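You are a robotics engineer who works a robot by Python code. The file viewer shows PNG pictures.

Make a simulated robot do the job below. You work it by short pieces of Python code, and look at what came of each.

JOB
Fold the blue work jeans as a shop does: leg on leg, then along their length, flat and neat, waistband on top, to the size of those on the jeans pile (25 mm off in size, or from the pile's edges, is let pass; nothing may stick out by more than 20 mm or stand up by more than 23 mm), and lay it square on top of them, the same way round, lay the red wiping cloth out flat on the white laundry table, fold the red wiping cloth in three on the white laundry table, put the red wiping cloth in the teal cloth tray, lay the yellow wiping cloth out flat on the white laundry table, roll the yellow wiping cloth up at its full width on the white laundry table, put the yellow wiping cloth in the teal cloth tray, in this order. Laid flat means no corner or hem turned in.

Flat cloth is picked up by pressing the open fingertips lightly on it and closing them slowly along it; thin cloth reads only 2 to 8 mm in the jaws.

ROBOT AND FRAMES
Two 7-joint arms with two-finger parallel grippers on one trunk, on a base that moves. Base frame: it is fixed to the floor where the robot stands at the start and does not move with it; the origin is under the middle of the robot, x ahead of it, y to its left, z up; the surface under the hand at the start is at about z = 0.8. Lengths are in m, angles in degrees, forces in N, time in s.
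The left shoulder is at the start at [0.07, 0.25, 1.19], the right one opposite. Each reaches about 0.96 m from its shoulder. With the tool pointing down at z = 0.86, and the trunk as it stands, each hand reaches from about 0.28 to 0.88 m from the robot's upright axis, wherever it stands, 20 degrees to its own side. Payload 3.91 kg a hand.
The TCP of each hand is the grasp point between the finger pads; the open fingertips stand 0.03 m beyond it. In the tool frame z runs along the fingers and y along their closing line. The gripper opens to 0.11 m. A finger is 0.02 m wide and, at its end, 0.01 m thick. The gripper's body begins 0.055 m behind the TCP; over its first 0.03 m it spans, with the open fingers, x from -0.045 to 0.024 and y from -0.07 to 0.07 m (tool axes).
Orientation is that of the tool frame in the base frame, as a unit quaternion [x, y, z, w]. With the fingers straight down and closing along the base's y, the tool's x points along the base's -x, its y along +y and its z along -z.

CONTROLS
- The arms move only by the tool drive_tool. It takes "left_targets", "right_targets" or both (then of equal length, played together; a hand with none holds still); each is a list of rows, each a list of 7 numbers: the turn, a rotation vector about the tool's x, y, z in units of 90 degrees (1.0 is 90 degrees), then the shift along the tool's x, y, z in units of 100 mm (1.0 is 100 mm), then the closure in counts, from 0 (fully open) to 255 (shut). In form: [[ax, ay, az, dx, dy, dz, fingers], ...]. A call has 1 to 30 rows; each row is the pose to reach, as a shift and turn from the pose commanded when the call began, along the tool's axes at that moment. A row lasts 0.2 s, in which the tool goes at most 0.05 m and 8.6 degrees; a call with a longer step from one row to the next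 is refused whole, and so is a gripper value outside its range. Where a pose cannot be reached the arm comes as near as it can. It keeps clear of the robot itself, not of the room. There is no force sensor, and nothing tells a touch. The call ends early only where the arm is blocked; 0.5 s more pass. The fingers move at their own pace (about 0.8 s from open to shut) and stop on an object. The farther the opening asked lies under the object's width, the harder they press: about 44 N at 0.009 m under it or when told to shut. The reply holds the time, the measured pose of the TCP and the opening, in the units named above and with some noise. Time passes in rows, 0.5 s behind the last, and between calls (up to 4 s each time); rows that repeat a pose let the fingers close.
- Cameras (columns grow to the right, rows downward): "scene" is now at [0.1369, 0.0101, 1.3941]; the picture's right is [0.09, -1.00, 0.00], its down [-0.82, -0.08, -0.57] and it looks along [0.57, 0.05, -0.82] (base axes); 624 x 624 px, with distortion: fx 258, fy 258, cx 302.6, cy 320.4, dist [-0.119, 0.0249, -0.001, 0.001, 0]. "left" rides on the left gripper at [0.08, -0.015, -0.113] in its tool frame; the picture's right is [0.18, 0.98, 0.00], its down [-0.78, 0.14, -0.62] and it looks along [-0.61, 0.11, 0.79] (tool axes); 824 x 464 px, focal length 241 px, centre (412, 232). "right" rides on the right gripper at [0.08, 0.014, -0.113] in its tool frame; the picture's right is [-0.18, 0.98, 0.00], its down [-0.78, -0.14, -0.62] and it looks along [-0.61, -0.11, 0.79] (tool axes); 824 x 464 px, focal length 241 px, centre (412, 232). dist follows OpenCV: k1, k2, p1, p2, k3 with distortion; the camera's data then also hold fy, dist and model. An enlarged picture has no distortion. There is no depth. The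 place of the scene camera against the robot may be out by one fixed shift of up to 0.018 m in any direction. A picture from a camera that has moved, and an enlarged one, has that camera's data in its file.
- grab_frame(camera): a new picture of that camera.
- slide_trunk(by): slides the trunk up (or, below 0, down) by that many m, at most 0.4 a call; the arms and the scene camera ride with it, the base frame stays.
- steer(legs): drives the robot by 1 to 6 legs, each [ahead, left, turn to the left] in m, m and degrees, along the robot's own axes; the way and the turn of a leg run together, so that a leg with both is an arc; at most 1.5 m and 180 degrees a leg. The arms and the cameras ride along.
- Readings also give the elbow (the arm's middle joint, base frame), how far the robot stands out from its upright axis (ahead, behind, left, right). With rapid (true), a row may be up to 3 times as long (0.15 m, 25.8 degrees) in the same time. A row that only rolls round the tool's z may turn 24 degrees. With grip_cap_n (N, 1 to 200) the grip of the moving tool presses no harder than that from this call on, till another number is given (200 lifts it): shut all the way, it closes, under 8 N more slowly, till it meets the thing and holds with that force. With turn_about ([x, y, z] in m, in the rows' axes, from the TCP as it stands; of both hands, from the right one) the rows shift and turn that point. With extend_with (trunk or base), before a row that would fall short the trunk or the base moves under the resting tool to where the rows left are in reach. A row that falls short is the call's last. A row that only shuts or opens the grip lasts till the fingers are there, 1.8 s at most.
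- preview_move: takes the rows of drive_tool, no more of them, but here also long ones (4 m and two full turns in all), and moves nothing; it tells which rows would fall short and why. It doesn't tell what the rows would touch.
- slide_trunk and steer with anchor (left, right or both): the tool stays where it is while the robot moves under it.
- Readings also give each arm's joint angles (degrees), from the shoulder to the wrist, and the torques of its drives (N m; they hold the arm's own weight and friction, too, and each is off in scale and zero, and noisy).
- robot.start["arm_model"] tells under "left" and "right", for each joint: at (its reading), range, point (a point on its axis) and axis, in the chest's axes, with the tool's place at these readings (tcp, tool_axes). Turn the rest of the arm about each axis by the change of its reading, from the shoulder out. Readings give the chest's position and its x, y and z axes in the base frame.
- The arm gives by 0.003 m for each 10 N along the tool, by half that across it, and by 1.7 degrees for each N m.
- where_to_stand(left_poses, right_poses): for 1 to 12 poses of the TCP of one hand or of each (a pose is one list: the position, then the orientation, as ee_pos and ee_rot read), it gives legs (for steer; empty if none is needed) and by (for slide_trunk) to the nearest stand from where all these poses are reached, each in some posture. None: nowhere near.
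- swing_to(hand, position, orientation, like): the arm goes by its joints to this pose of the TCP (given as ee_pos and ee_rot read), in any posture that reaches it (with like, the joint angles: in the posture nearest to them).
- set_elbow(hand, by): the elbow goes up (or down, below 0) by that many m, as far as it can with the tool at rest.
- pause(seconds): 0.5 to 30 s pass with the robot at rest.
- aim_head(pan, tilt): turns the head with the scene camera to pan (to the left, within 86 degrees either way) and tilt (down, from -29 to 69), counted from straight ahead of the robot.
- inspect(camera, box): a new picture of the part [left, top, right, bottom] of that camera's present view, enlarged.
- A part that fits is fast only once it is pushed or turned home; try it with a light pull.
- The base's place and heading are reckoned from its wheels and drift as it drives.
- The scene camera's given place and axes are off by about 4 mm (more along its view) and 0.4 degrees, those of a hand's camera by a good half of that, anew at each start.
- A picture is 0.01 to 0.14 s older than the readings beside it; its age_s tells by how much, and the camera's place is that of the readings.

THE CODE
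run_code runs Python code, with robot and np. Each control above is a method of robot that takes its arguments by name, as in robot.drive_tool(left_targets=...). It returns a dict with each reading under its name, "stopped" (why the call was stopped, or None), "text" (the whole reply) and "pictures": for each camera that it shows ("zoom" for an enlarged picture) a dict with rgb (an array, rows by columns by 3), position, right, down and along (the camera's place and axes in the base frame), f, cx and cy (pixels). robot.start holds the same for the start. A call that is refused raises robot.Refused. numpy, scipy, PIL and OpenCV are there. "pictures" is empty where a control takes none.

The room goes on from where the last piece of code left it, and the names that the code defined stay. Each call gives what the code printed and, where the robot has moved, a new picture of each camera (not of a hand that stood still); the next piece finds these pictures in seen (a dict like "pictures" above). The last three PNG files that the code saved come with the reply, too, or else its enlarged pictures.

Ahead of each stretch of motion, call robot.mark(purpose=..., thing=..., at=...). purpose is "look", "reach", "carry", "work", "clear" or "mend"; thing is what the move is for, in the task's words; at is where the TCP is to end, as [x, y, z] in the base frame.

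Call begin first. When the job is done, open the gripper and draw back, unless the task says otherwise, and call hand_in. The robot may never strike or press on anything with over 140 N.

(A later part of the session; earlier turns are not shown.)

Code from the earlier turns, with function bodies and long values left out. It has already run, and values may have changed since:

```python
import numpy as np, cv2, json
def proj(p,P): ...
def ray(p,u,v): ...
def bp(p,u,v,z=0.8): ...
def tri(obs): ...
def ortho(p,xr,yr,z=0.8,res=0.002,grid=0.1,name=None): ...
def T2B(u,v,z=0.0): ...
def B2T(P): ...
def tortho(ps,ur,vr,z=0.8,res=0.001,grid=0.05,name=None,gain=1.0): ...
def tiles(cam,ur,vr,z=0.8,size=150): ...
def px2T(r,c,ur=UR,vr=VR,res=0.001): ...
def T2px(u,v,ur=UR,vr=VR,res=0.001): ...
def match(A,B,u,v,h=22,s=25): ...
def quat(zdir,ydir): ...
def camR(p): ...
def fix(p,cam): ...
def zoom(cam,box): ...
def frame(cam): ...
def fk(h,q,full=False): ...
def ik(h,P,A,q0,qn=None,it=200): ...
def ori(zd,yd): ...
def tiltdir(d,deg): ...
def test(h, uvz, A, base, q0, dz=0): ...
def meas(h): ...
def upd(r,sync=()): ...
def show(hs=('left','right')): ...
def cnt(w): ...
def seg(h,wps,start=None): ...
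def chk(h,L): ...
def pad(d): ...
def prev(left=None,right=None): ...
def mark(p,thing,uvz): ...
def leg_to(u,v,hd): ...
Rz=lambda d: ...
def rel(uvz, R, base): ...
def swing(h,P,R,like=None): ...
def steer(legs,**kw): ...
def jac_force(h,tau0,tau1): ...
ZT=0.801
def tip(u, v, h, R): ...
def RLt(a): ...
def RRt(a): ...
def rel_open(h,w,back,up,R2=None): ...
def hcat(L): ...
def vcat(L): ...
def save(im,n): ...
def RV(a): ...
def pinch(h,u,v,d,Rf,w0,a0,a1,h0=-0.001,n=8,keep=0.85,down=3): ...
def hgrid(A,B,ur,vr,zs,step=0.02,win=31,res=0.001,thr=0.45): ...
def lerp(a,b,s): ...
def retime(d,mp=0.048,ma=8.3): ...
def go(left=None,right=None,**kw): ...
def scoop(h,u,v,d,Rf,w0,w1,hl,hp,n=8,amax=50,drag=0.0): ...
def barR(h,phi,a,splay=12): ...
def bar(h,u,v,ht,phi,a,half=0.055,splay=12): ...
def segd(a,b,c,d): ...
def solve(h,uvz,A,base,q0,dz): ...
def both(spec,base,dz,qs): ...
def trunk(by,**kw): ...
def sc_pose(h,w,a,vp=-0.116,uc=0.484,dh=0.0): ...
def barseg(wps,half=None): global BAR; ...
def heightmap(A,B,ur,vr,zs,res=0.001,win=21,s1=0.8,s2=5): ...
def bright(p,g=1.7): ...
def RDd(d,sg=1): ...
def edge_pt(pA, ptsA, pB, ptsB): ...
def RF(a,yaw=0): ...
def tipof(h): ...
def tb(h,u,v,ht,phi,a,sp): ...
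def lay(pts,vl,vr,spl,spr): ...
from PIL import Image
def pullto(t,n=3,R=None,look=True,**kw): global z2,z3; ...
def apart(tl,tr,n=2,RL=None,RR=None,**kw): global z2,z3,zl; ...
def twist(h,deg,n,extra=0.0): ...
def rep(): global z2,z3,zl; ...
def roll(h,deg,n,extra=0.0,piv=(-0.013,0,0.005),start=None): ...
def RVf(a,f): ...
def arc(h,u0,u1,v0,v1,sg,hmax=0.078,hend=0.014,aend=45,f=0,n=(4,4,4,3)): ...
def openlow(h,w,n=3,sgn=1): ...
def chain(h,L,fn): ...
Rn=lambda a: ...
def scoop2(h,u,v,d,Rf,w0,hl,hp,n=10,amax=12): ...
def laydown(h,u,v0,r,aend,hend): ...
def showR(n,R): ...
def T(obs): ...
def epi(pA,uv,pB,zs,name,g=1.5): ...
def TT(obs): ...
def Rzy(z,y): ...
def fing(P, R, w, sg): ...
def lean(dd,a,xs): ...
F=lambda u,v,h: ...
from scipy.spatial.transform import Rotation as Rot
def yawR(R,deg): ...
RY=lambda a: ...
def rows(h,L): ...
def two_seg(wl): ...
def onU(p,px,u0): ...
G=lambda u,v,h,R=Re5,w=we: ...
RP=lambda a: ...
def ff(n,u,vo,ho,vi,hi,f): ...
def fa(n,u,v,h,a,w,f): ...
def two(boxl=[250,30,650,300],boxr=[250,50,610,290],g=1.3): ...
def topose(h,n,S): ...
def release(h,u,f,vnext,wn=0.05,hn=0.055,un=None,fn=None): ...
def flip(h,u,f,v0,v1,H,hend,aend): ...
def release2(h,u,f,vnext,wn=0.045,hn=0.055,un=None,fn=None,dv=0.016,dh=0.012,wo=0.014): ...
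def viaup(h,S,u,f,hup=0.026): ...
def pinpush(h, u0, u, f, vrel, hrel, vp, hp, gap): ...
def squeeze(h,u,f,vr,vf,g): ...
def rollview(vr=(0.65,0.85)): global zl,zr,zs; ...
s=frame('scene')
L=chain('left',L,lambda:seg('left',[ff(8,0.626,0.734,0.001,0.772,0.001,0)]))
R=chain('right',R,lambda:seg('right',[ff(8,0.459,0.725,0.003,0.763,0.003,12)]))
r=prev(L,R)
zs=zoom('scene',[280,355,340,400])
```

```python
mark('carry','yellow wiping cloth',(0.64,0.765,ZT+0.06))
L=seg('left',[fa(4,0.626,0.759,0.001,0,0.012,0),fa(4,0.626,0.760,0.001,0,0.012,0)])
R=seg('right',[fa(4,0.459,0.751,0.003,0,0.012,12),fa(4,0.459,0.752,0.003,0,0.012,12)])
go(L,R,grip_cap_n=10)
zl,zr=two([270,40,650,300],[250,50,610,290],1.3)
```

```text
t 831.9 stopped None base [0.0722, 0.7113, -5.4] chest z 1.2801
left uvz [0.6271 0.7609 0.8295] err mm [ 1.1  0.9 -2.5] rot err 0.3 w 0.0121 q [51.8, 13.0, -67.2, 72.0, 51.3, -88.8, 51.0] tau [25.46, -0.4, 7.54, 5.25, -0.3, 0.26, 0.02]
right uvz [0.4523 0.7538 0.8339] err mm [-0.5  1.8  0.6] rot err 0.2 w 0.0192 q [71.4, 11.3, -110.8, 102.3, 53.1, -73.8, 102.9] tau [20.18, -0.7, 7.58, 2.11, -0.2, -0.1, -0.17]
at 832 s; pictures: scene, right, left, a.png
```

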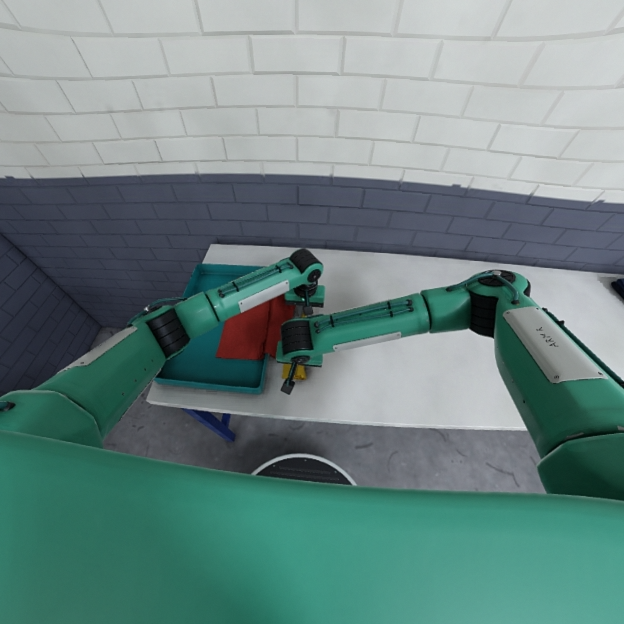

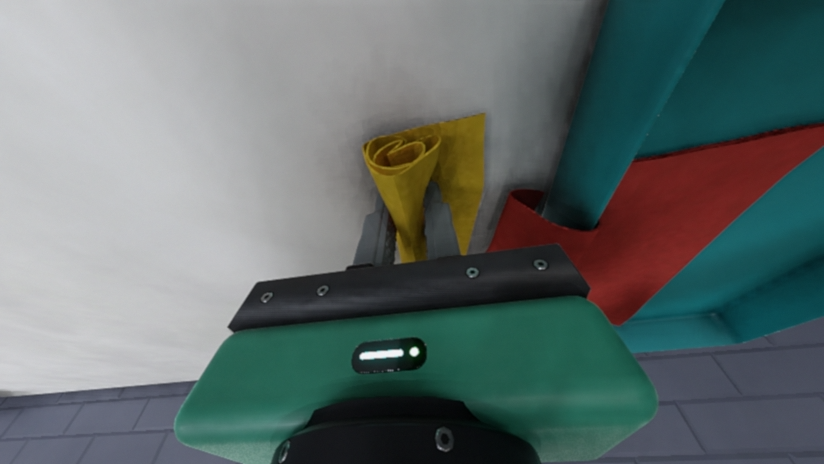

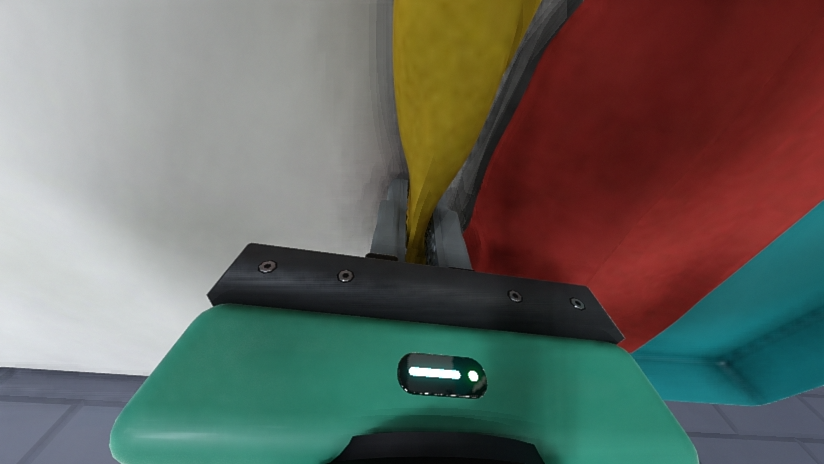

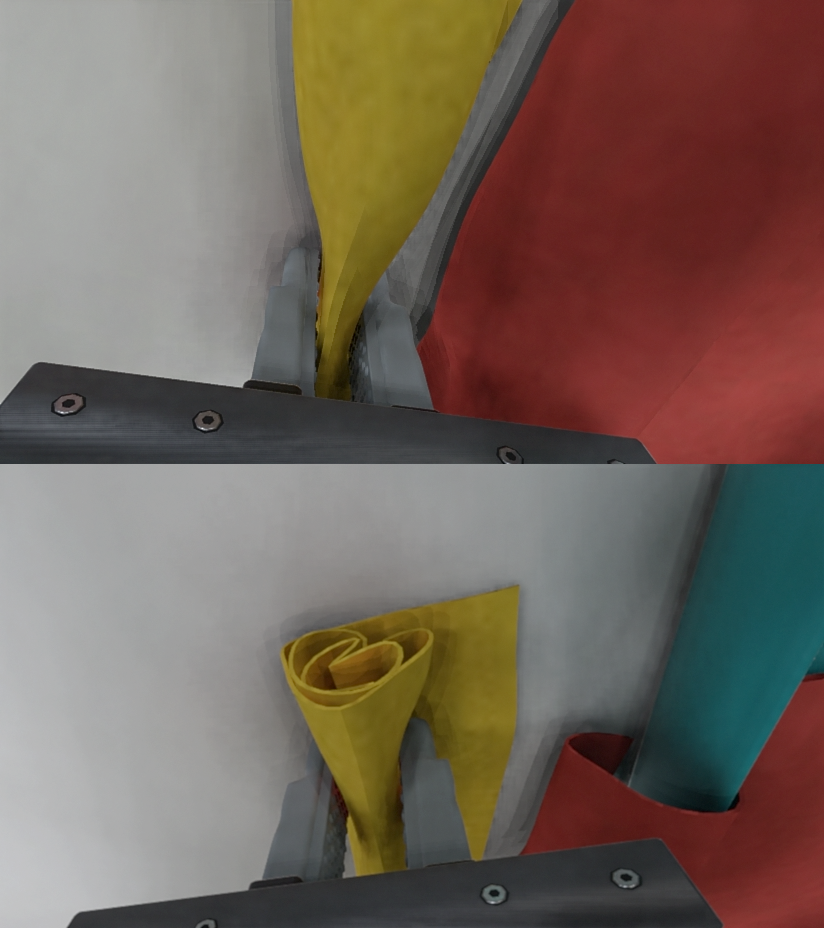

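```python
mark('carry','yellow wiping cloth',(0.645,0.775,ZT+0.09))
L=seg('left',[fa(1,0.626,0.760,0.002,0,0.008,0),fa(2,0.626,0.760,0.003,0,0.008,0),fa(6,0.645,0.778,0.06,0,0.008,0)])
R=seg('right',[fa(1,0.459,0.752,0.004,0,0.008,12),fa(2,0.459,0.752,0.005,0,0.008,12),fa(6,0.478,0.772,0.062,0,0.008,12)])
go(L,R,grip_cap_n=10)
zl,zr=two([230,0,690,300],[230,30,630,290],1.3)
zs=zoom('scene',[250,300,350,400]);Image.fromarray(np.array(bright(zs,1.4))).save('b.png')
```

```text
t 834.4 stopped None base [0.0722, 0.7113, -5.4] chest z 1.2803
left uvz [0.6454 0.7795 0.8896] err mm [ 0.4  1.5 -1.4] rot err 0.4 w 0.0097 q [55.4, 15.1, -64.2, 75.0, 54.0, -93.9, 49.9] tau [26.23, -0.66, 7.83, 4.73, -0.22, 0.09, 0.0]
right uvz [0.4703 0.7734 0.8941] err mm [-1.5  1.4  1.8] rot err 0.2 w 0.0182 q [76.2, 9.9, -106.3, 102.8, 59.6, -77.5, 100.8] tau [21.8, -0.19, 9.11, 0.43, -0.5, -0.24, -0.16]
at 835 s; pictures: scene, right, left, a.png, b.png
```

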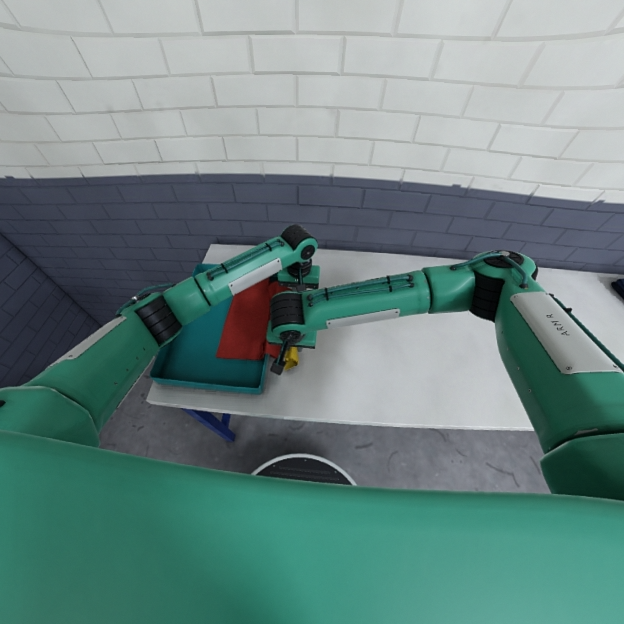

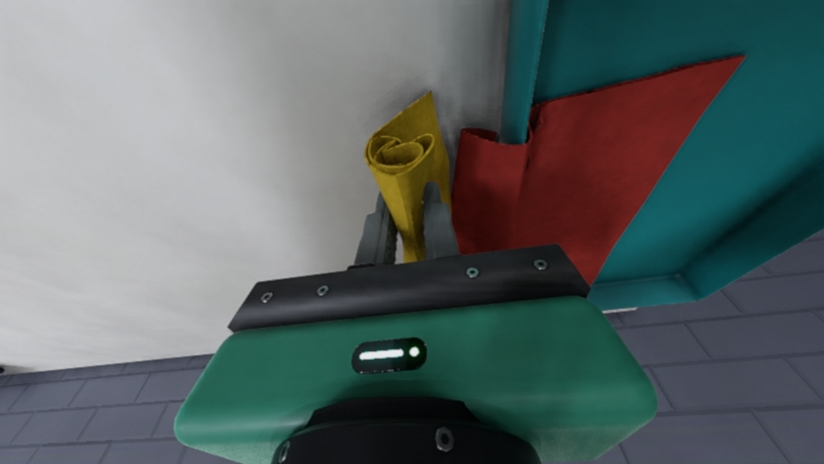

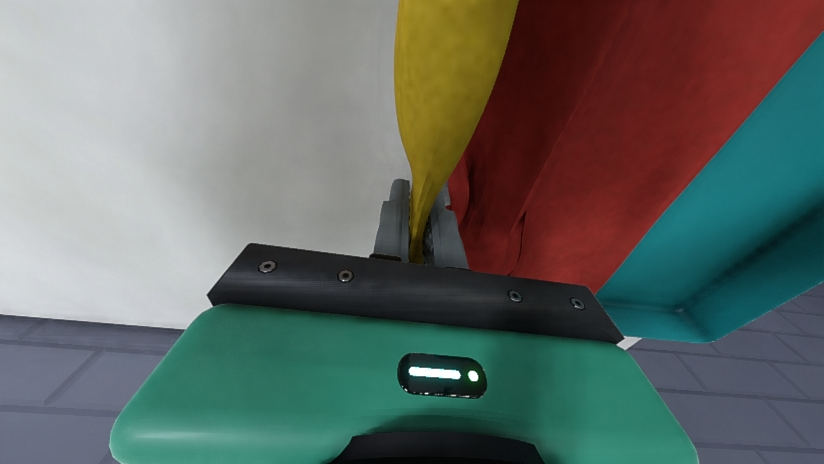

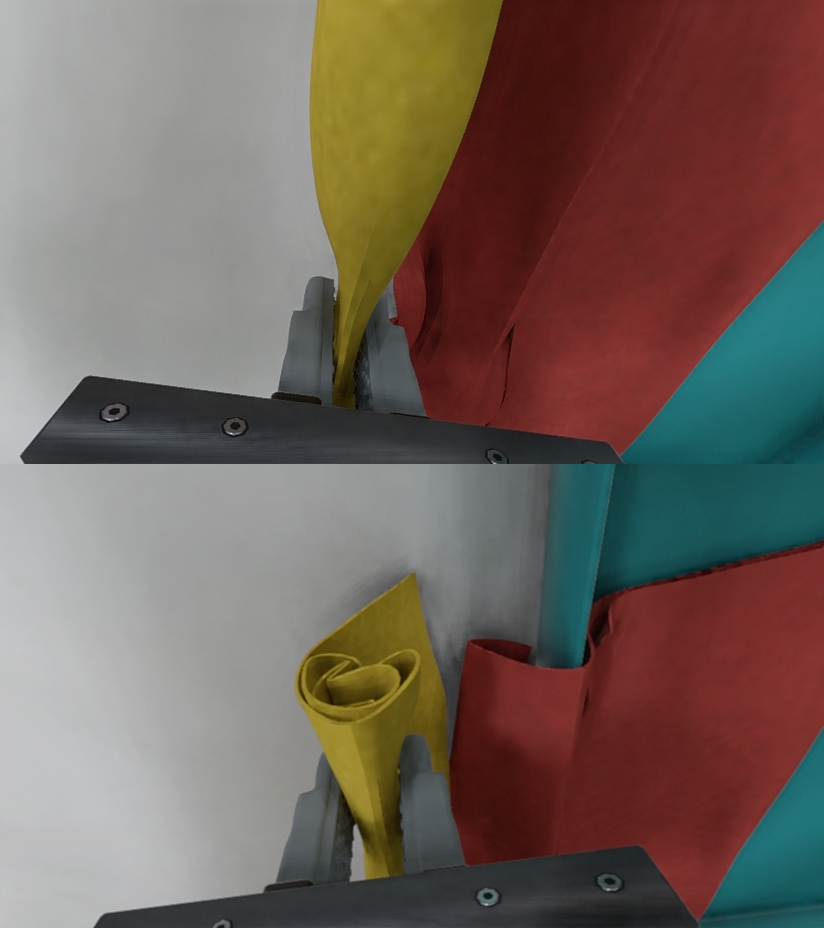

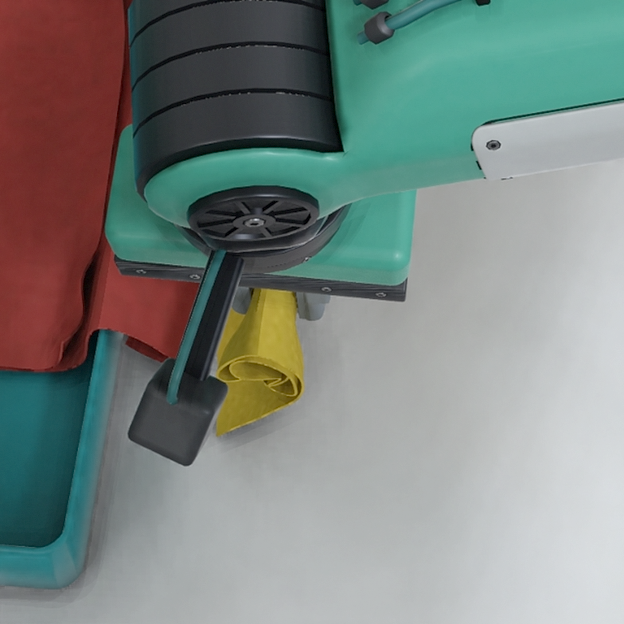

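```python
mark('carry','yellow wiping cloth',(0.675,0.965,ZT+0.13))
L=seg('left',[fa(3,0.660,0.788,0.088,0,0.008,0),fa(3,0.675,0.803,0.102,0,0.008,0)])
R=seg('right',[fa(3,0.494,0.782,0.105,0,0.008,12),fa(3,0.511,0.806,0.127,0,0.008,12)])
r=prev(L,R)
if 'every row' in r['text']:
    go(L,R)
    print(leg_to(0.0,0.878,0))
    steer([leg_to(0.0,0.878,0)])
    print(tipof('left'),tipof('right'))
    zl,zr=two([150,0,750,340],[150,0,750,340],1.3)
    zs=zoom('scene',[230,280,370,420]);Image.fromarray(np.array(bright(zs,1.4))).save('b.png')
```

```text
{'left': (np.float64(0.0125), 0), 'right': (np.float64(0.0178), np.float64(0.0))} 6
every row is in reach
t 836.3 stopped None base [0.0722, 0.7113, -5.4] chest z 1.2784
left uvz [0.6755 0.8064 0.9308] err mm [ 0.5  3.4 -2.2] rot err 0.5 w 0.0097 q [59.9, 16.3, -62.6, 72.6, 57.1, -96.3, 46.5] tau [26.86, 0.34, 7.69, 4.62, -0.34, 0.18, 0.08]
right uvz [0.5045 0.8078 0.9589] err mm [-0.3  1.8  1.6] rot err 0.1 w 0.0182 q [81.5, 6.2, -100.8, 98.1, 67.4, -80.9, 96.4] tau [23.64, -0.09, 8.97, 0.34, -0.5, -0.12, -0.15]
[0.0027052601566470197, 0.1630371903321843, -0.5499999999999998]
t 838.3 stopped None base [0.0917, 0.8672, -5.8] chest z 1.2772
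left uvz [0.6771 0.9613 0.9317] err mm [0. 0. 0.] rot err 0.0 w 0.0097 q [59.9, 16.3, -62.6, 72.7, 57.1, -96.3, 46.5] tau [26.45, 0.47, 7.89, 5.32, -0.19, 0.17, 0.1]
right uvz [0.5071 0.9653 0.9592] err mm [0. 0. 0.] rot err 0.0 w 0.0182 q [81.4, 6.2, -100.9, 98.0, 67.4, -80.9, 96.4] tau [22.94, -0.01, 9.52, 0.18, -0.38, -0.32, -0.11]
[0.67705375 0.96102469 0.90170102] [0.51334898 0.96514386 0.92986427]
at 839 s; pictures: scene, right, left, a.png, b.png
```

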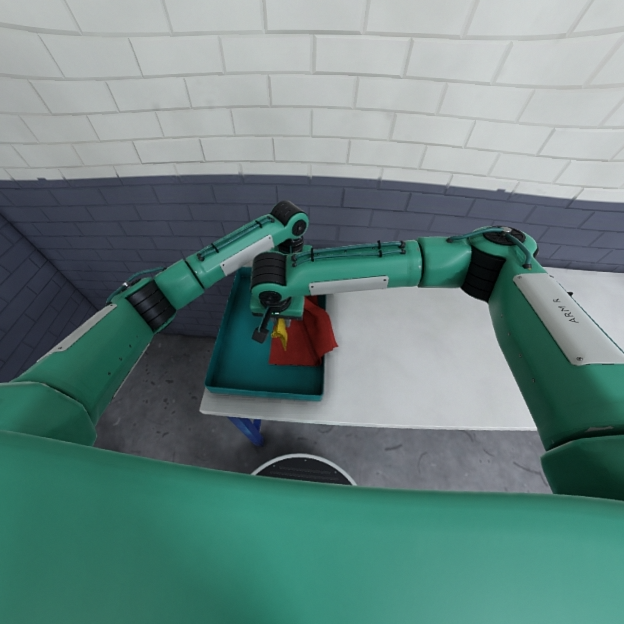

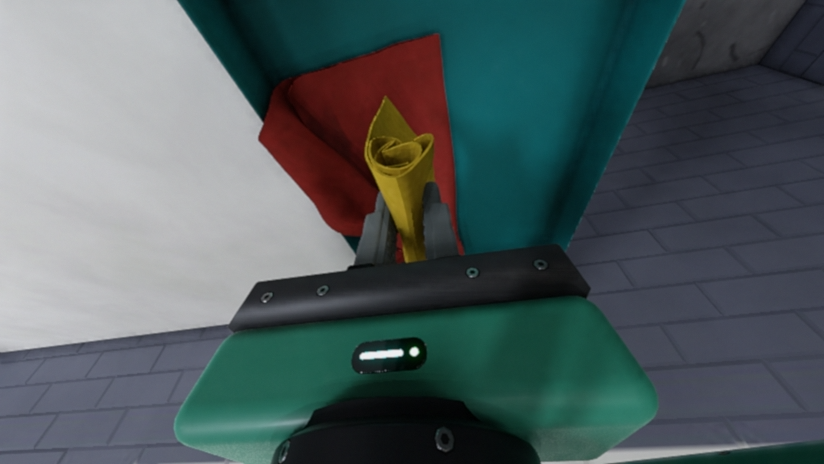

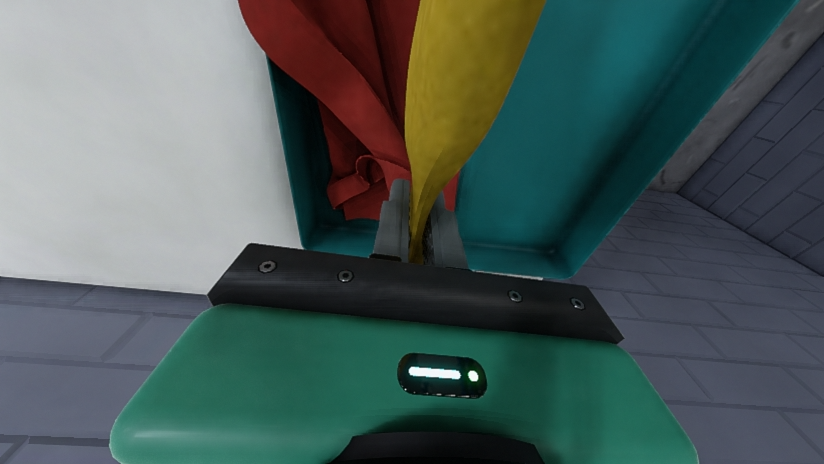

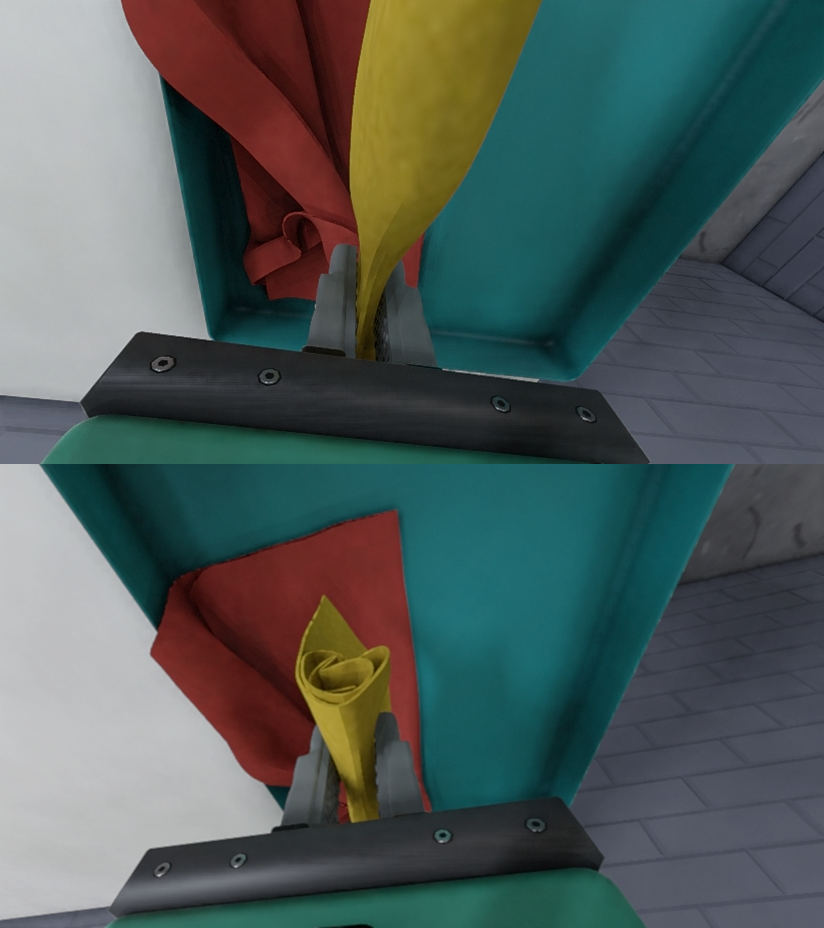

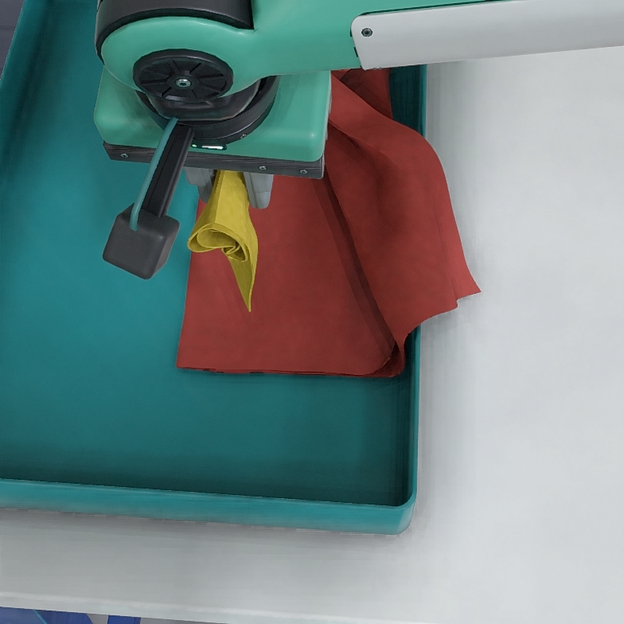

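```python
z1=zoom('left',[300,110,480,240]);Image.fromarray(np.array(bright(z1,1.5))).save('a.png')
pl=tiles('left',(0.5,0.82),(0.8,1.2),size=300);pr=tiles('right',(0.34,0.75),(0.8,1.2),size=300)
a=tortho(pl,(0.34,0.82),(0.78,1.2),0.808,0.0007,0.02,None,1.3)
b=tortho(pr,(0.34,0.82),(0.78,1.2),0.808,0.0007,0.02,None,1.3)
Image.fromarray(np.hstack([a,b])).save('b.png')
ps=tiles('scene',(0.3,0.85),(0.76,1.2),size=110)
im=tortho(ps,(0.3,0.85),(0.76,1.2),0.808,0.0007,0.02,'c.png',1.3)
```

```text
at 839 s; pictures: a.png, b.png, c.png
```

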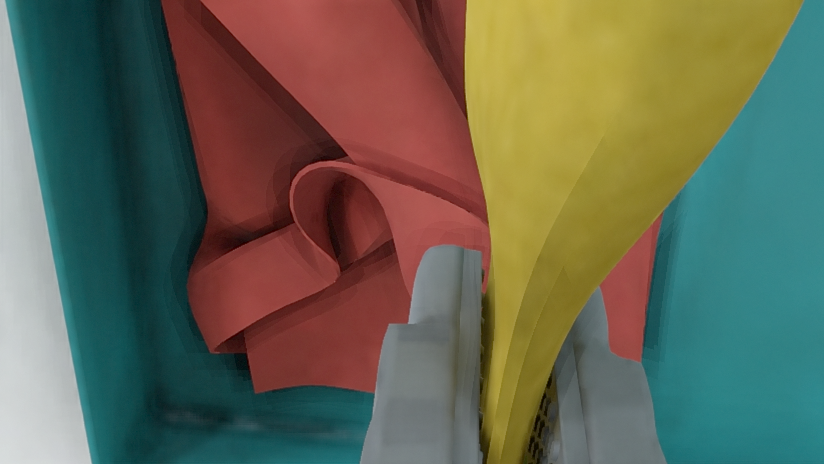

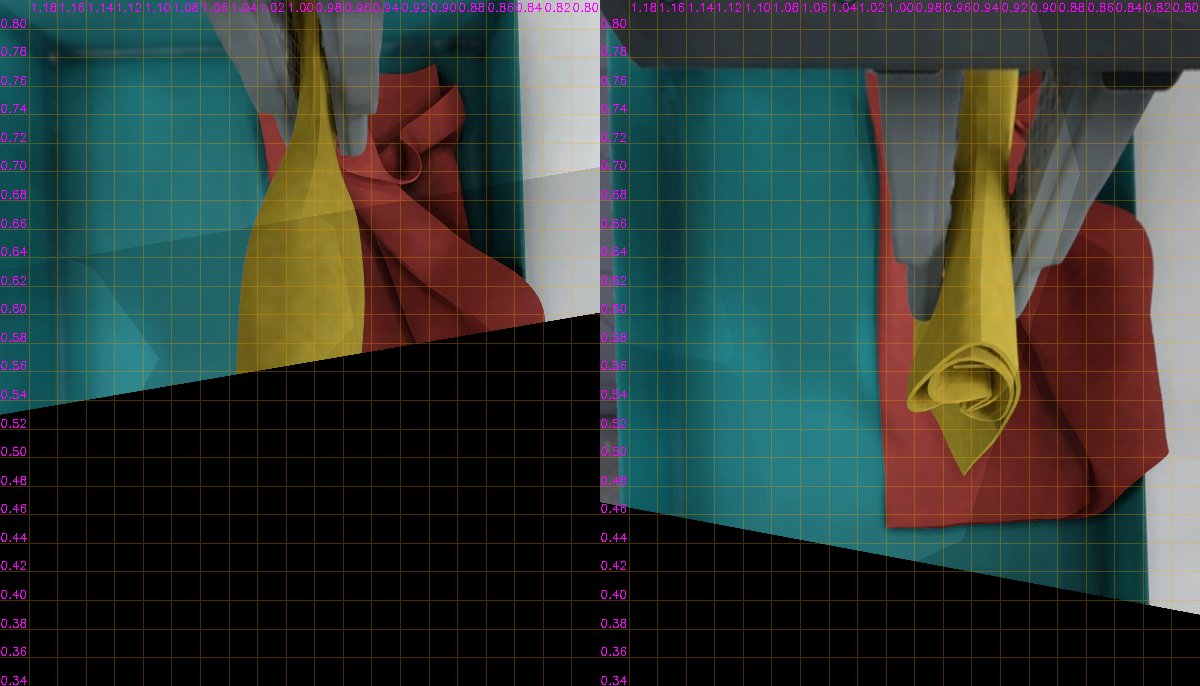

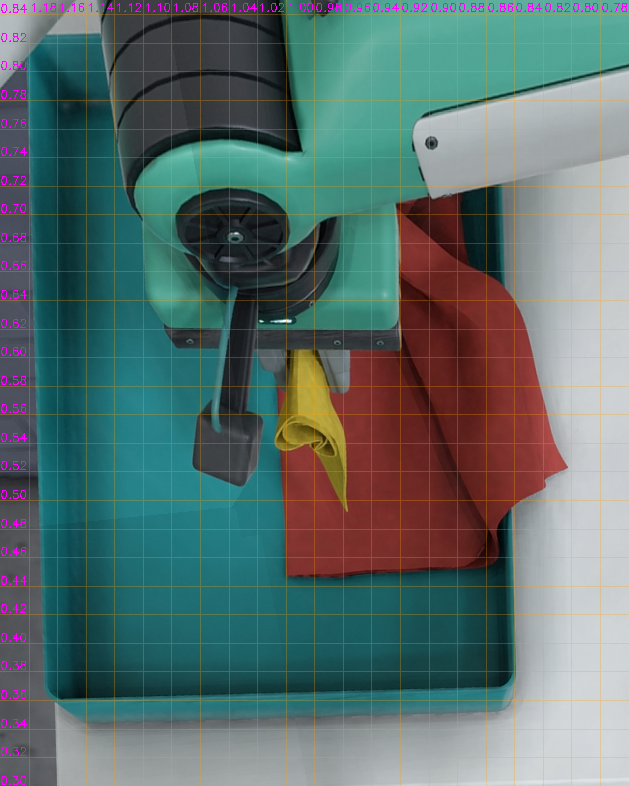

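```python
def fy(n,u,v,h,a,w,f,yaw):
    R=Rot.from_rotvec([0,0,np.radians(yaw)]).as_matrix()@RVf(a,f);return (n,tip(u,v,h,R),R,w)
mark('carry','yellow wiping cloth',(0.69,1.02,ZT+0.08))
L=seg('left',[fy(4,0.686,0.998,0.088,0,0.008,0,-12),fy(4,0.690,1.022,0.052,0,0.008,0,-20)])
R=seg('right',[fy(4,0.527,1.04,0.115,0,0.008,12,-12),fy(4,0.538,1.088,0.072,0,0.008,12,-20)])
r=prev(L,R)
if 'every row' in r['text']:
    go(L,R)
    zl,zr=two([150,0,750,340],[150,0,750,340],1.3)
    zs=zoom('scene',[200,280,340,420]);Image.fromarray(np.array(bright(zs,1.4))).save('b.png')
```

```text
{'left': (np.float64(0.0125), np.float64(2.9)), 'right': (np.float64(0.022), np.float64(2.9))} 8
every row is in reach
t 841.3 stopped None base [0.0916, 0.8669, -5.8] chest z 1.2783
left uvz [0.69   1.0197 0.8828] err mm [ 0.  -2.3 -0.2] rot err 0.2 w 0.0096 q [67.1, 23.5, -81.6, 69.0, 70.5, -81.3, 25.1] tau [27.18, 1.62, 9.06, 2.82, -0.28, 0.13, 0.07]
right uvz [0.531  1.0879 0.9012] err mm [-1.2 -2.2 -1.1] rot err 0.3 w 0.0174 q [73.7, -14.5, -100.5, 67.4, 65.5, -81.5, 107.0] tau [23.65, -3.39, 7.96, 0.62, -0.47, -0.15, -0.17]
at 842 s; pictures: scene, right, left, a.png, b.png
```

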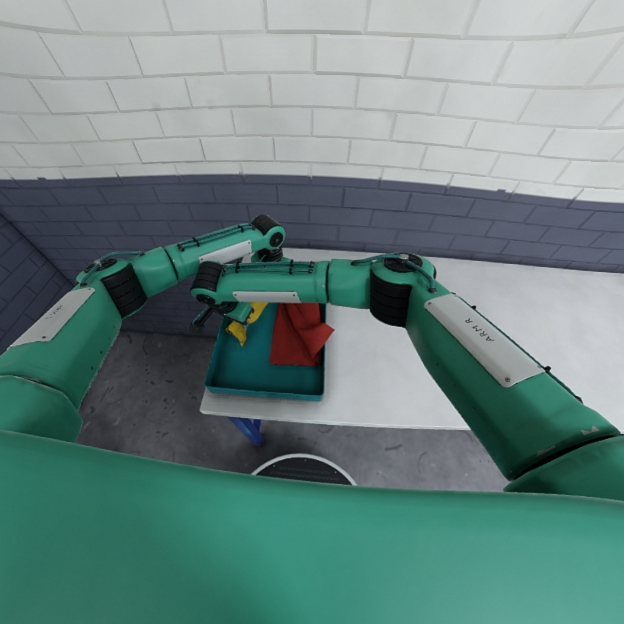

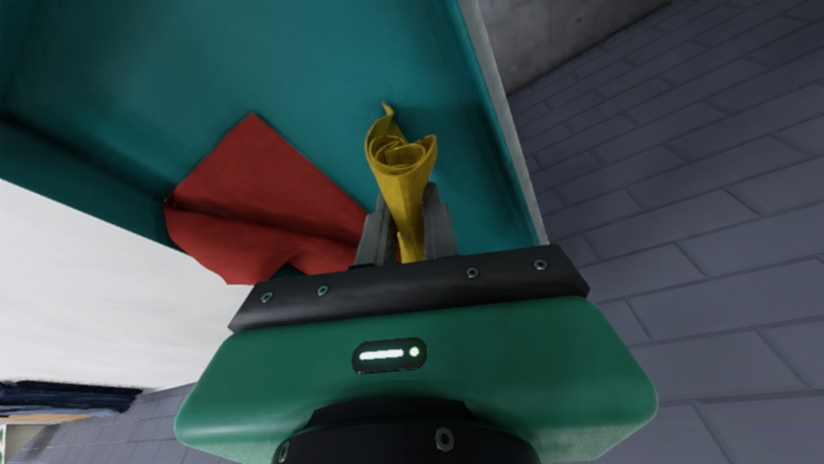

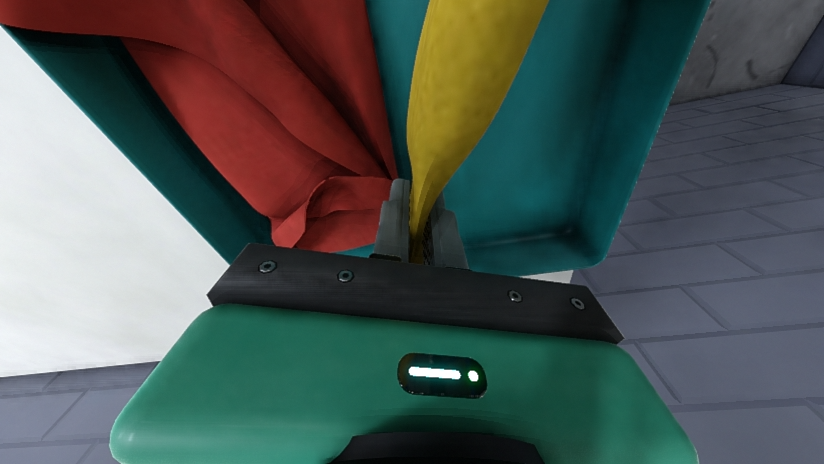

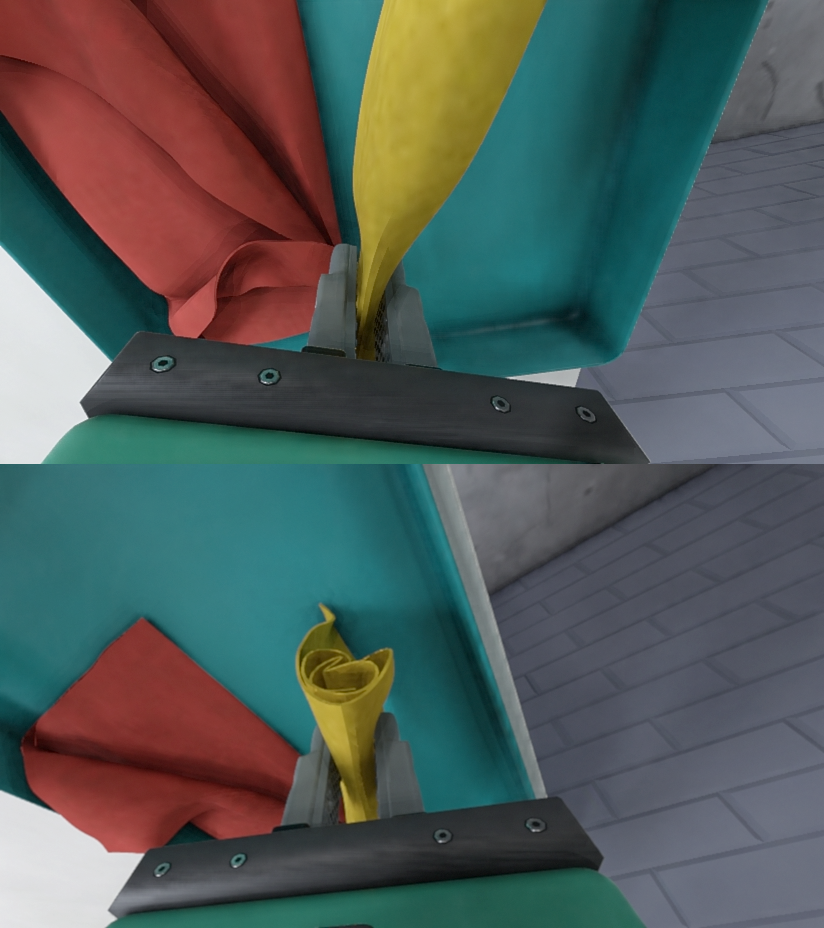

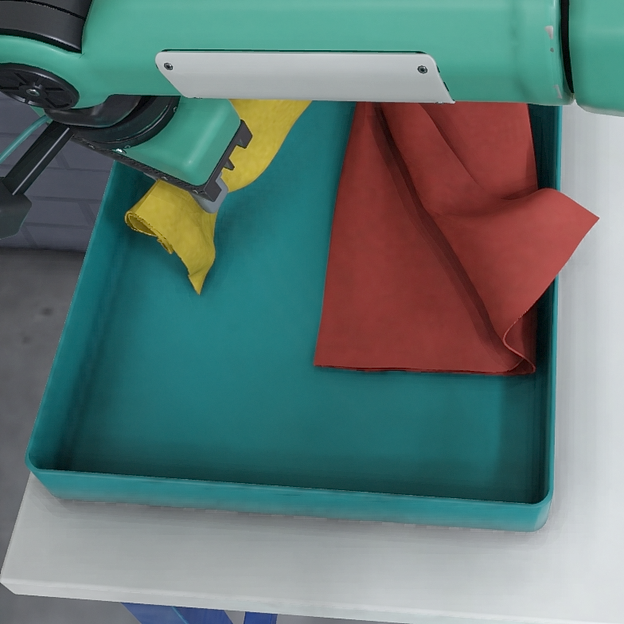

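```python
z1=zoom('left',[240,130,460,270]);Image.fromarray(np.array(bright(z1,1.5))).save('a.png')
pl=tiles('left',(0.5,0.82),(0.8,1.2),size=300);pr=tiles('right',(0.34,0.75),(0.8,1.2),size=300)
a=tortho(pl,(0.34,0.82),(0.78,1.2),0.808,0.0007,0.02,None,1.3)
b=tortho(pr,(0.34,0.82),(0.78,1.2),0.808,0.0007,0.02,None,1.3)
Image.fromarray(np.hstack([a,b])).save('b.png')
z2=zoom('right',[330,80,490,200]);Image.fromarray(np.array(bright(z2,1.5))).save('c.png')
```

```text
at 842 s; pictures: a.png, b.png, c.png
```

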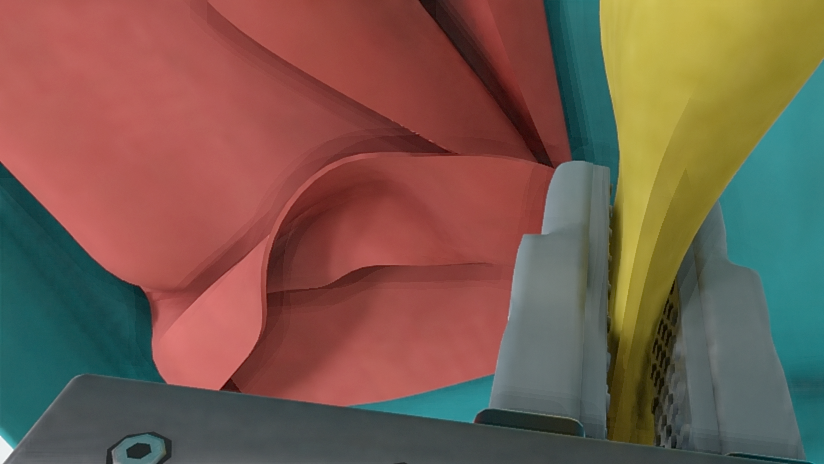

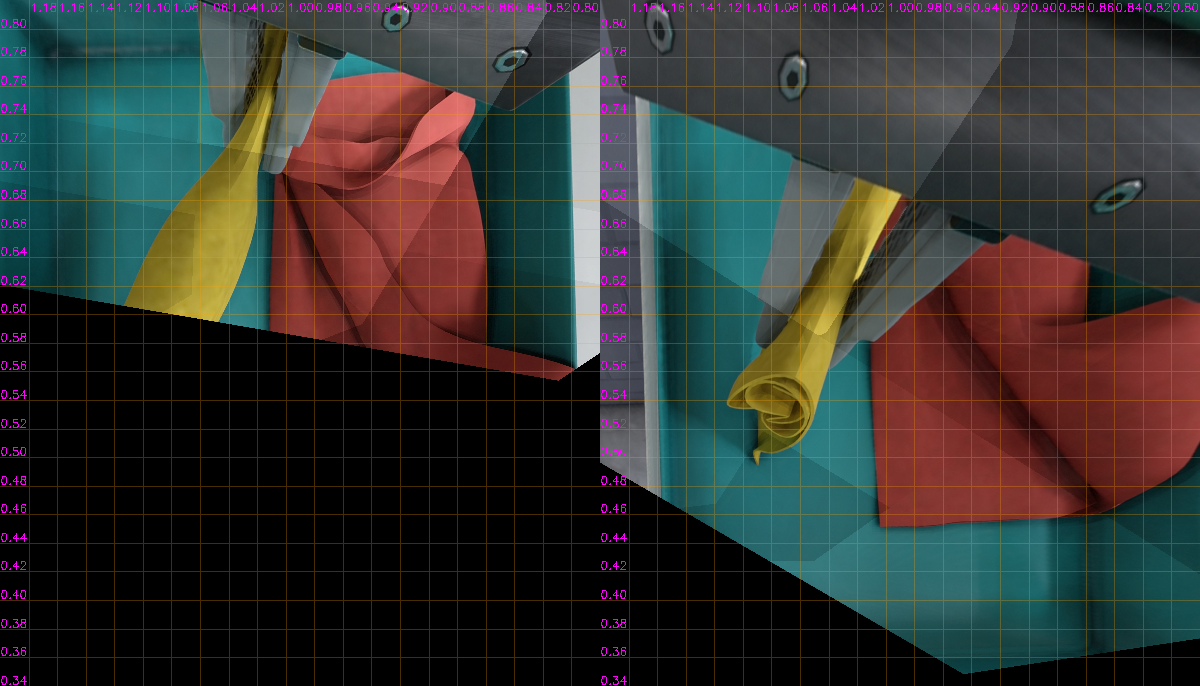

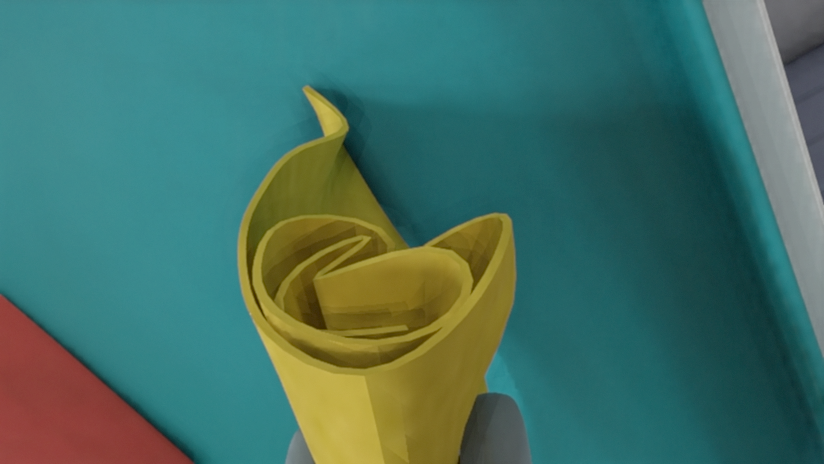

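```python
mark('carry','yellow wiping cloth',(0.683,1.038,ZT+0.039))
L=seg('left',[fy(4,0.686,1.030,0.047,0,0.008,0,-10),fy(3,0.684,1.036,0.028,0,0.008,0,-6),fy(4,0.683,1.039,0.009,0,0.008,0,-5)])
R=seg('right',[fy(4,0.524,1.063,0.069,0,0.008,12,-10),fy(3,0.519,1.054,0.042,0,0.008,12,-6),fy(4,0.517,1.052,0.011,0,0.008,12,-5)])
r=prev(L,R)
if 'every row' in r['text']:
    go(L,R)
    zl,zr=two([200,0,700,300],[250,50,610,290],1.3)
    zs=zoom('scene',[200,280,340,420]);Image.fromarray(np.array(bright(zs,1.4))).save('b.png')
```

```text
{'left': (np.float64(0.0078), np.float64(2.5)), 'right': (np.float64(0.0115), np.float64(2.5))} 11
every row is in reach
t 844.1 stopped None base [0.0916, 0.8669, -5.8] chest z 1.2778
left uvz [0.6826 1.038  0.8399] err mm [-0.4 -1.  -0.1] rot err 0.5 w 0.0097 q [63.6, 24.4, -81.5, 67.4, 68.8, -78.1, 37.8] tau [25.13, 2.72, 7.8, 3.47, -0.22, 0.28, 0.06]
right uvz [0.5099 1.051  0.8409] err mm [-0.9 -1.5 -0.4] rot err 0.2 w 0.0176 q [70.9, -8.5, -106.5, 74.9, 61.9, -73.6, 97.5] tau [21.41, -3.0, 7.5, 1.04, -0.41, -0.36, -0.14]
at 844 s; pictures: scene, right, left, a.png, b.png
```

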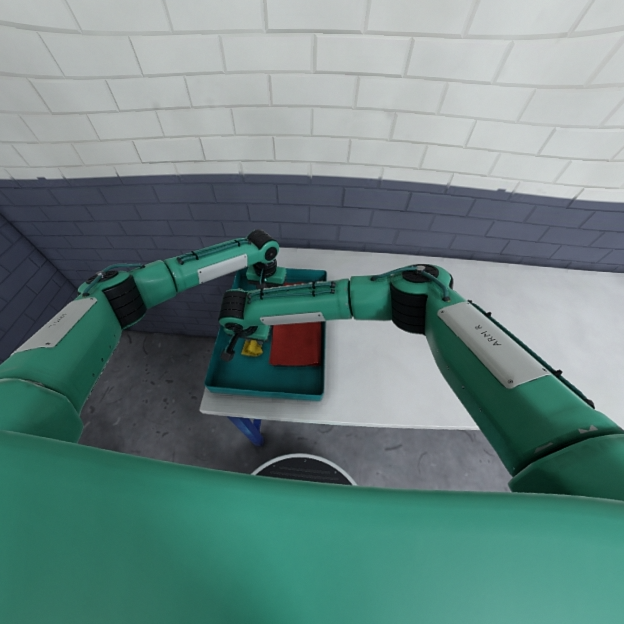

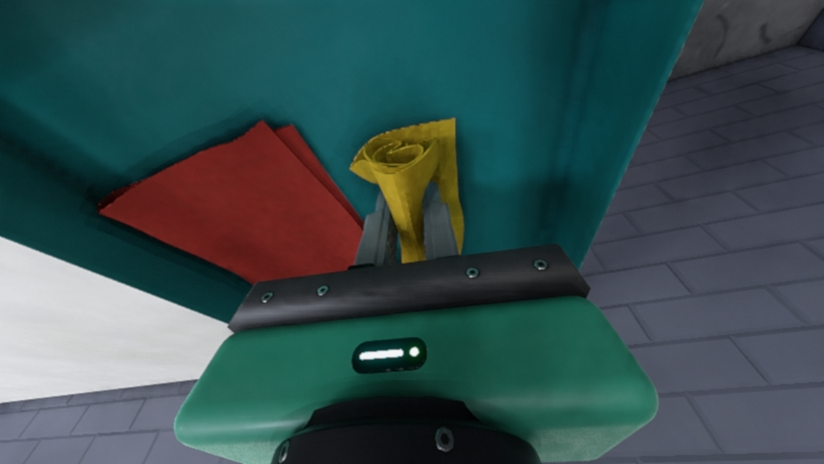

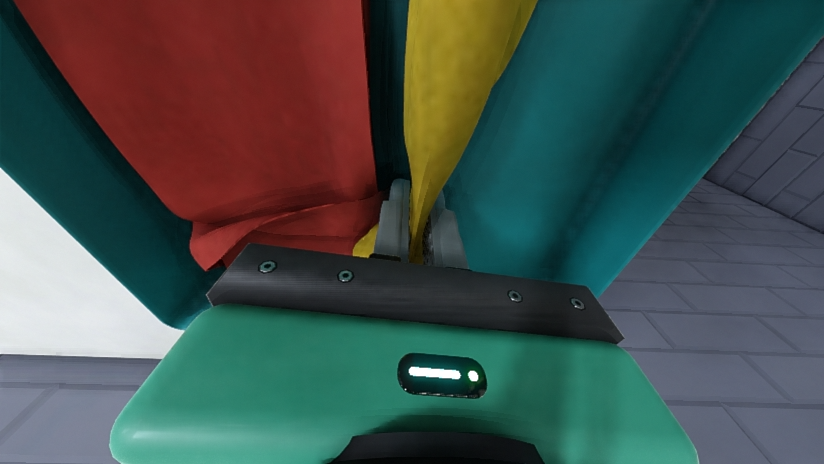

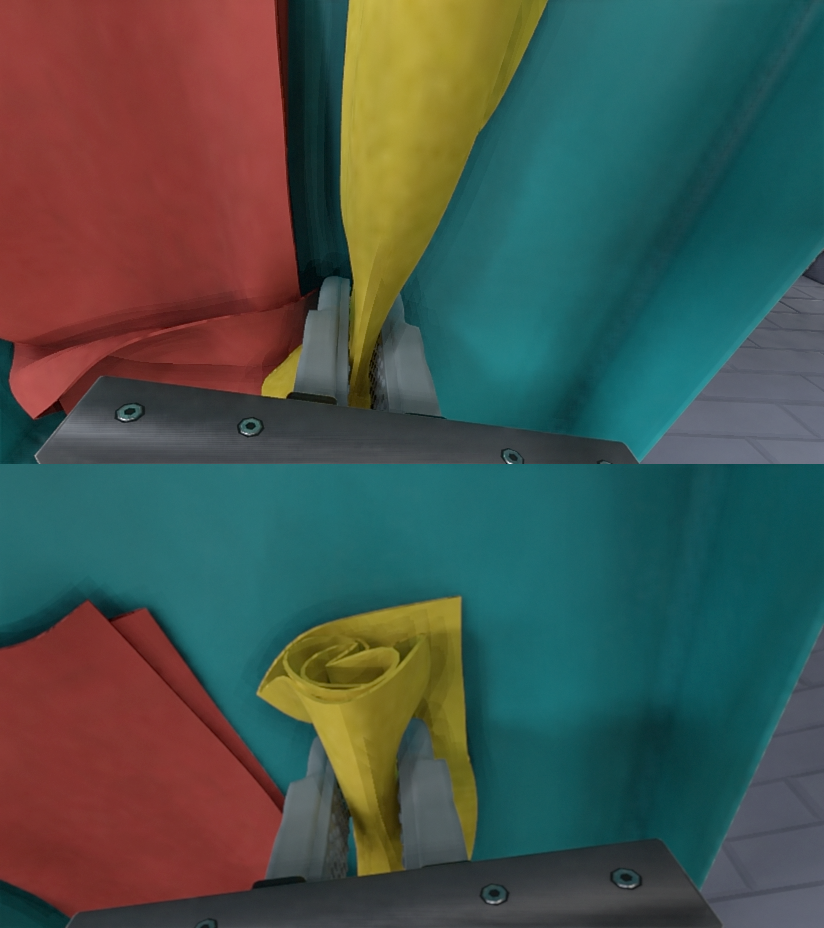

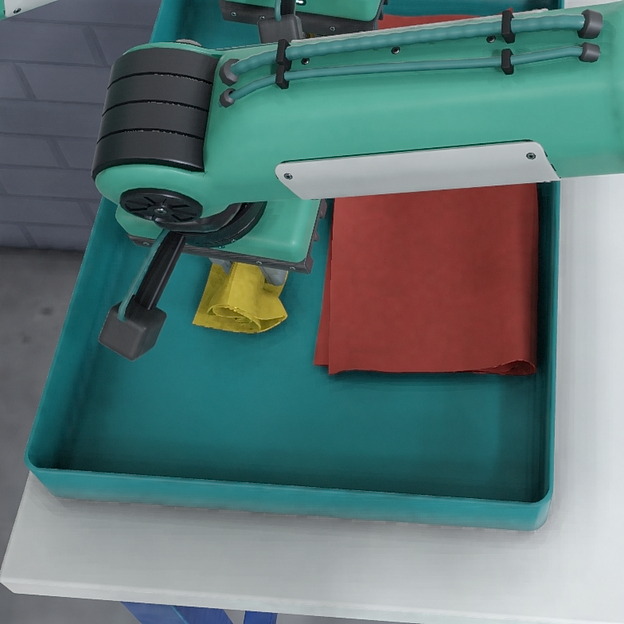

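```python
mark('clear','yellow wiping cloth',(0.683,1.045,ZT+0.12))
L=seg('left',[fy(6,0.683,1.049,0.011,0,0.042,0,-5),fy(2,0.683,1.050,0.016,0,0.046,0,-5),fy(5,0.683,1.050,0.06,0,0.052,0,-4),fy(3,0.683,1.045,0.09,0,0.052,0,-2)])
R=seg('right',[fy(6,0.517,1.057,0.013,0,0.056,12,-5),fy(2,0.517,1.058,0.018,0,0.062,12,-5),fy(5,0.515,1.058,0.062,0,0.07,12,-4),fy(3,0.510,1.055,0.092,0,0.07,12,-2)])
r=prev(L,R)
if 'every row' in r['text']:
    go(L,R)
    zl,zr=two([200,0,700,300],[220,20,620,280],1.3)
    zs=zoom('scene',[200,280,340,420]);Image.fromarray(np.array(bright(zs,1.4))).save('b.png')
```

```text
{'left': (np.float64(0.0106), np.float64(0.7)), 'right': (np.float64(0.0106), np.float64(0.7))} 16
every row is in reach
t 848.1 stopped None base [0.0916, 0.8669, -5.8] chest z 1.2806
left uvz [0.6847 1.0434 0.9204] err mm [ 1.7 -1.6 -0.6] rot err 0.4 w 0.0528 q [68.5, 27.6, -79.4, 74.3, 71.6, -85.1, 43.2] tau [26.33, 2.14, 8.86, 3.03, -0.22, 0.08, 0.09]
right uvz [0.5013 1.0536 0.9215] err mm [-2.5 -1.6 -0.8] rot err 0.3 w 0.0695 q [76.7, -6.8, -101.5, 82.7, 65.8, -79.6, 96.6] tau [23.14, -1.34, 9.25, 0.26, -0.45, -0.2, -0.04]
at 848 s; pictures: scene, right, left, a.png, b.png
```

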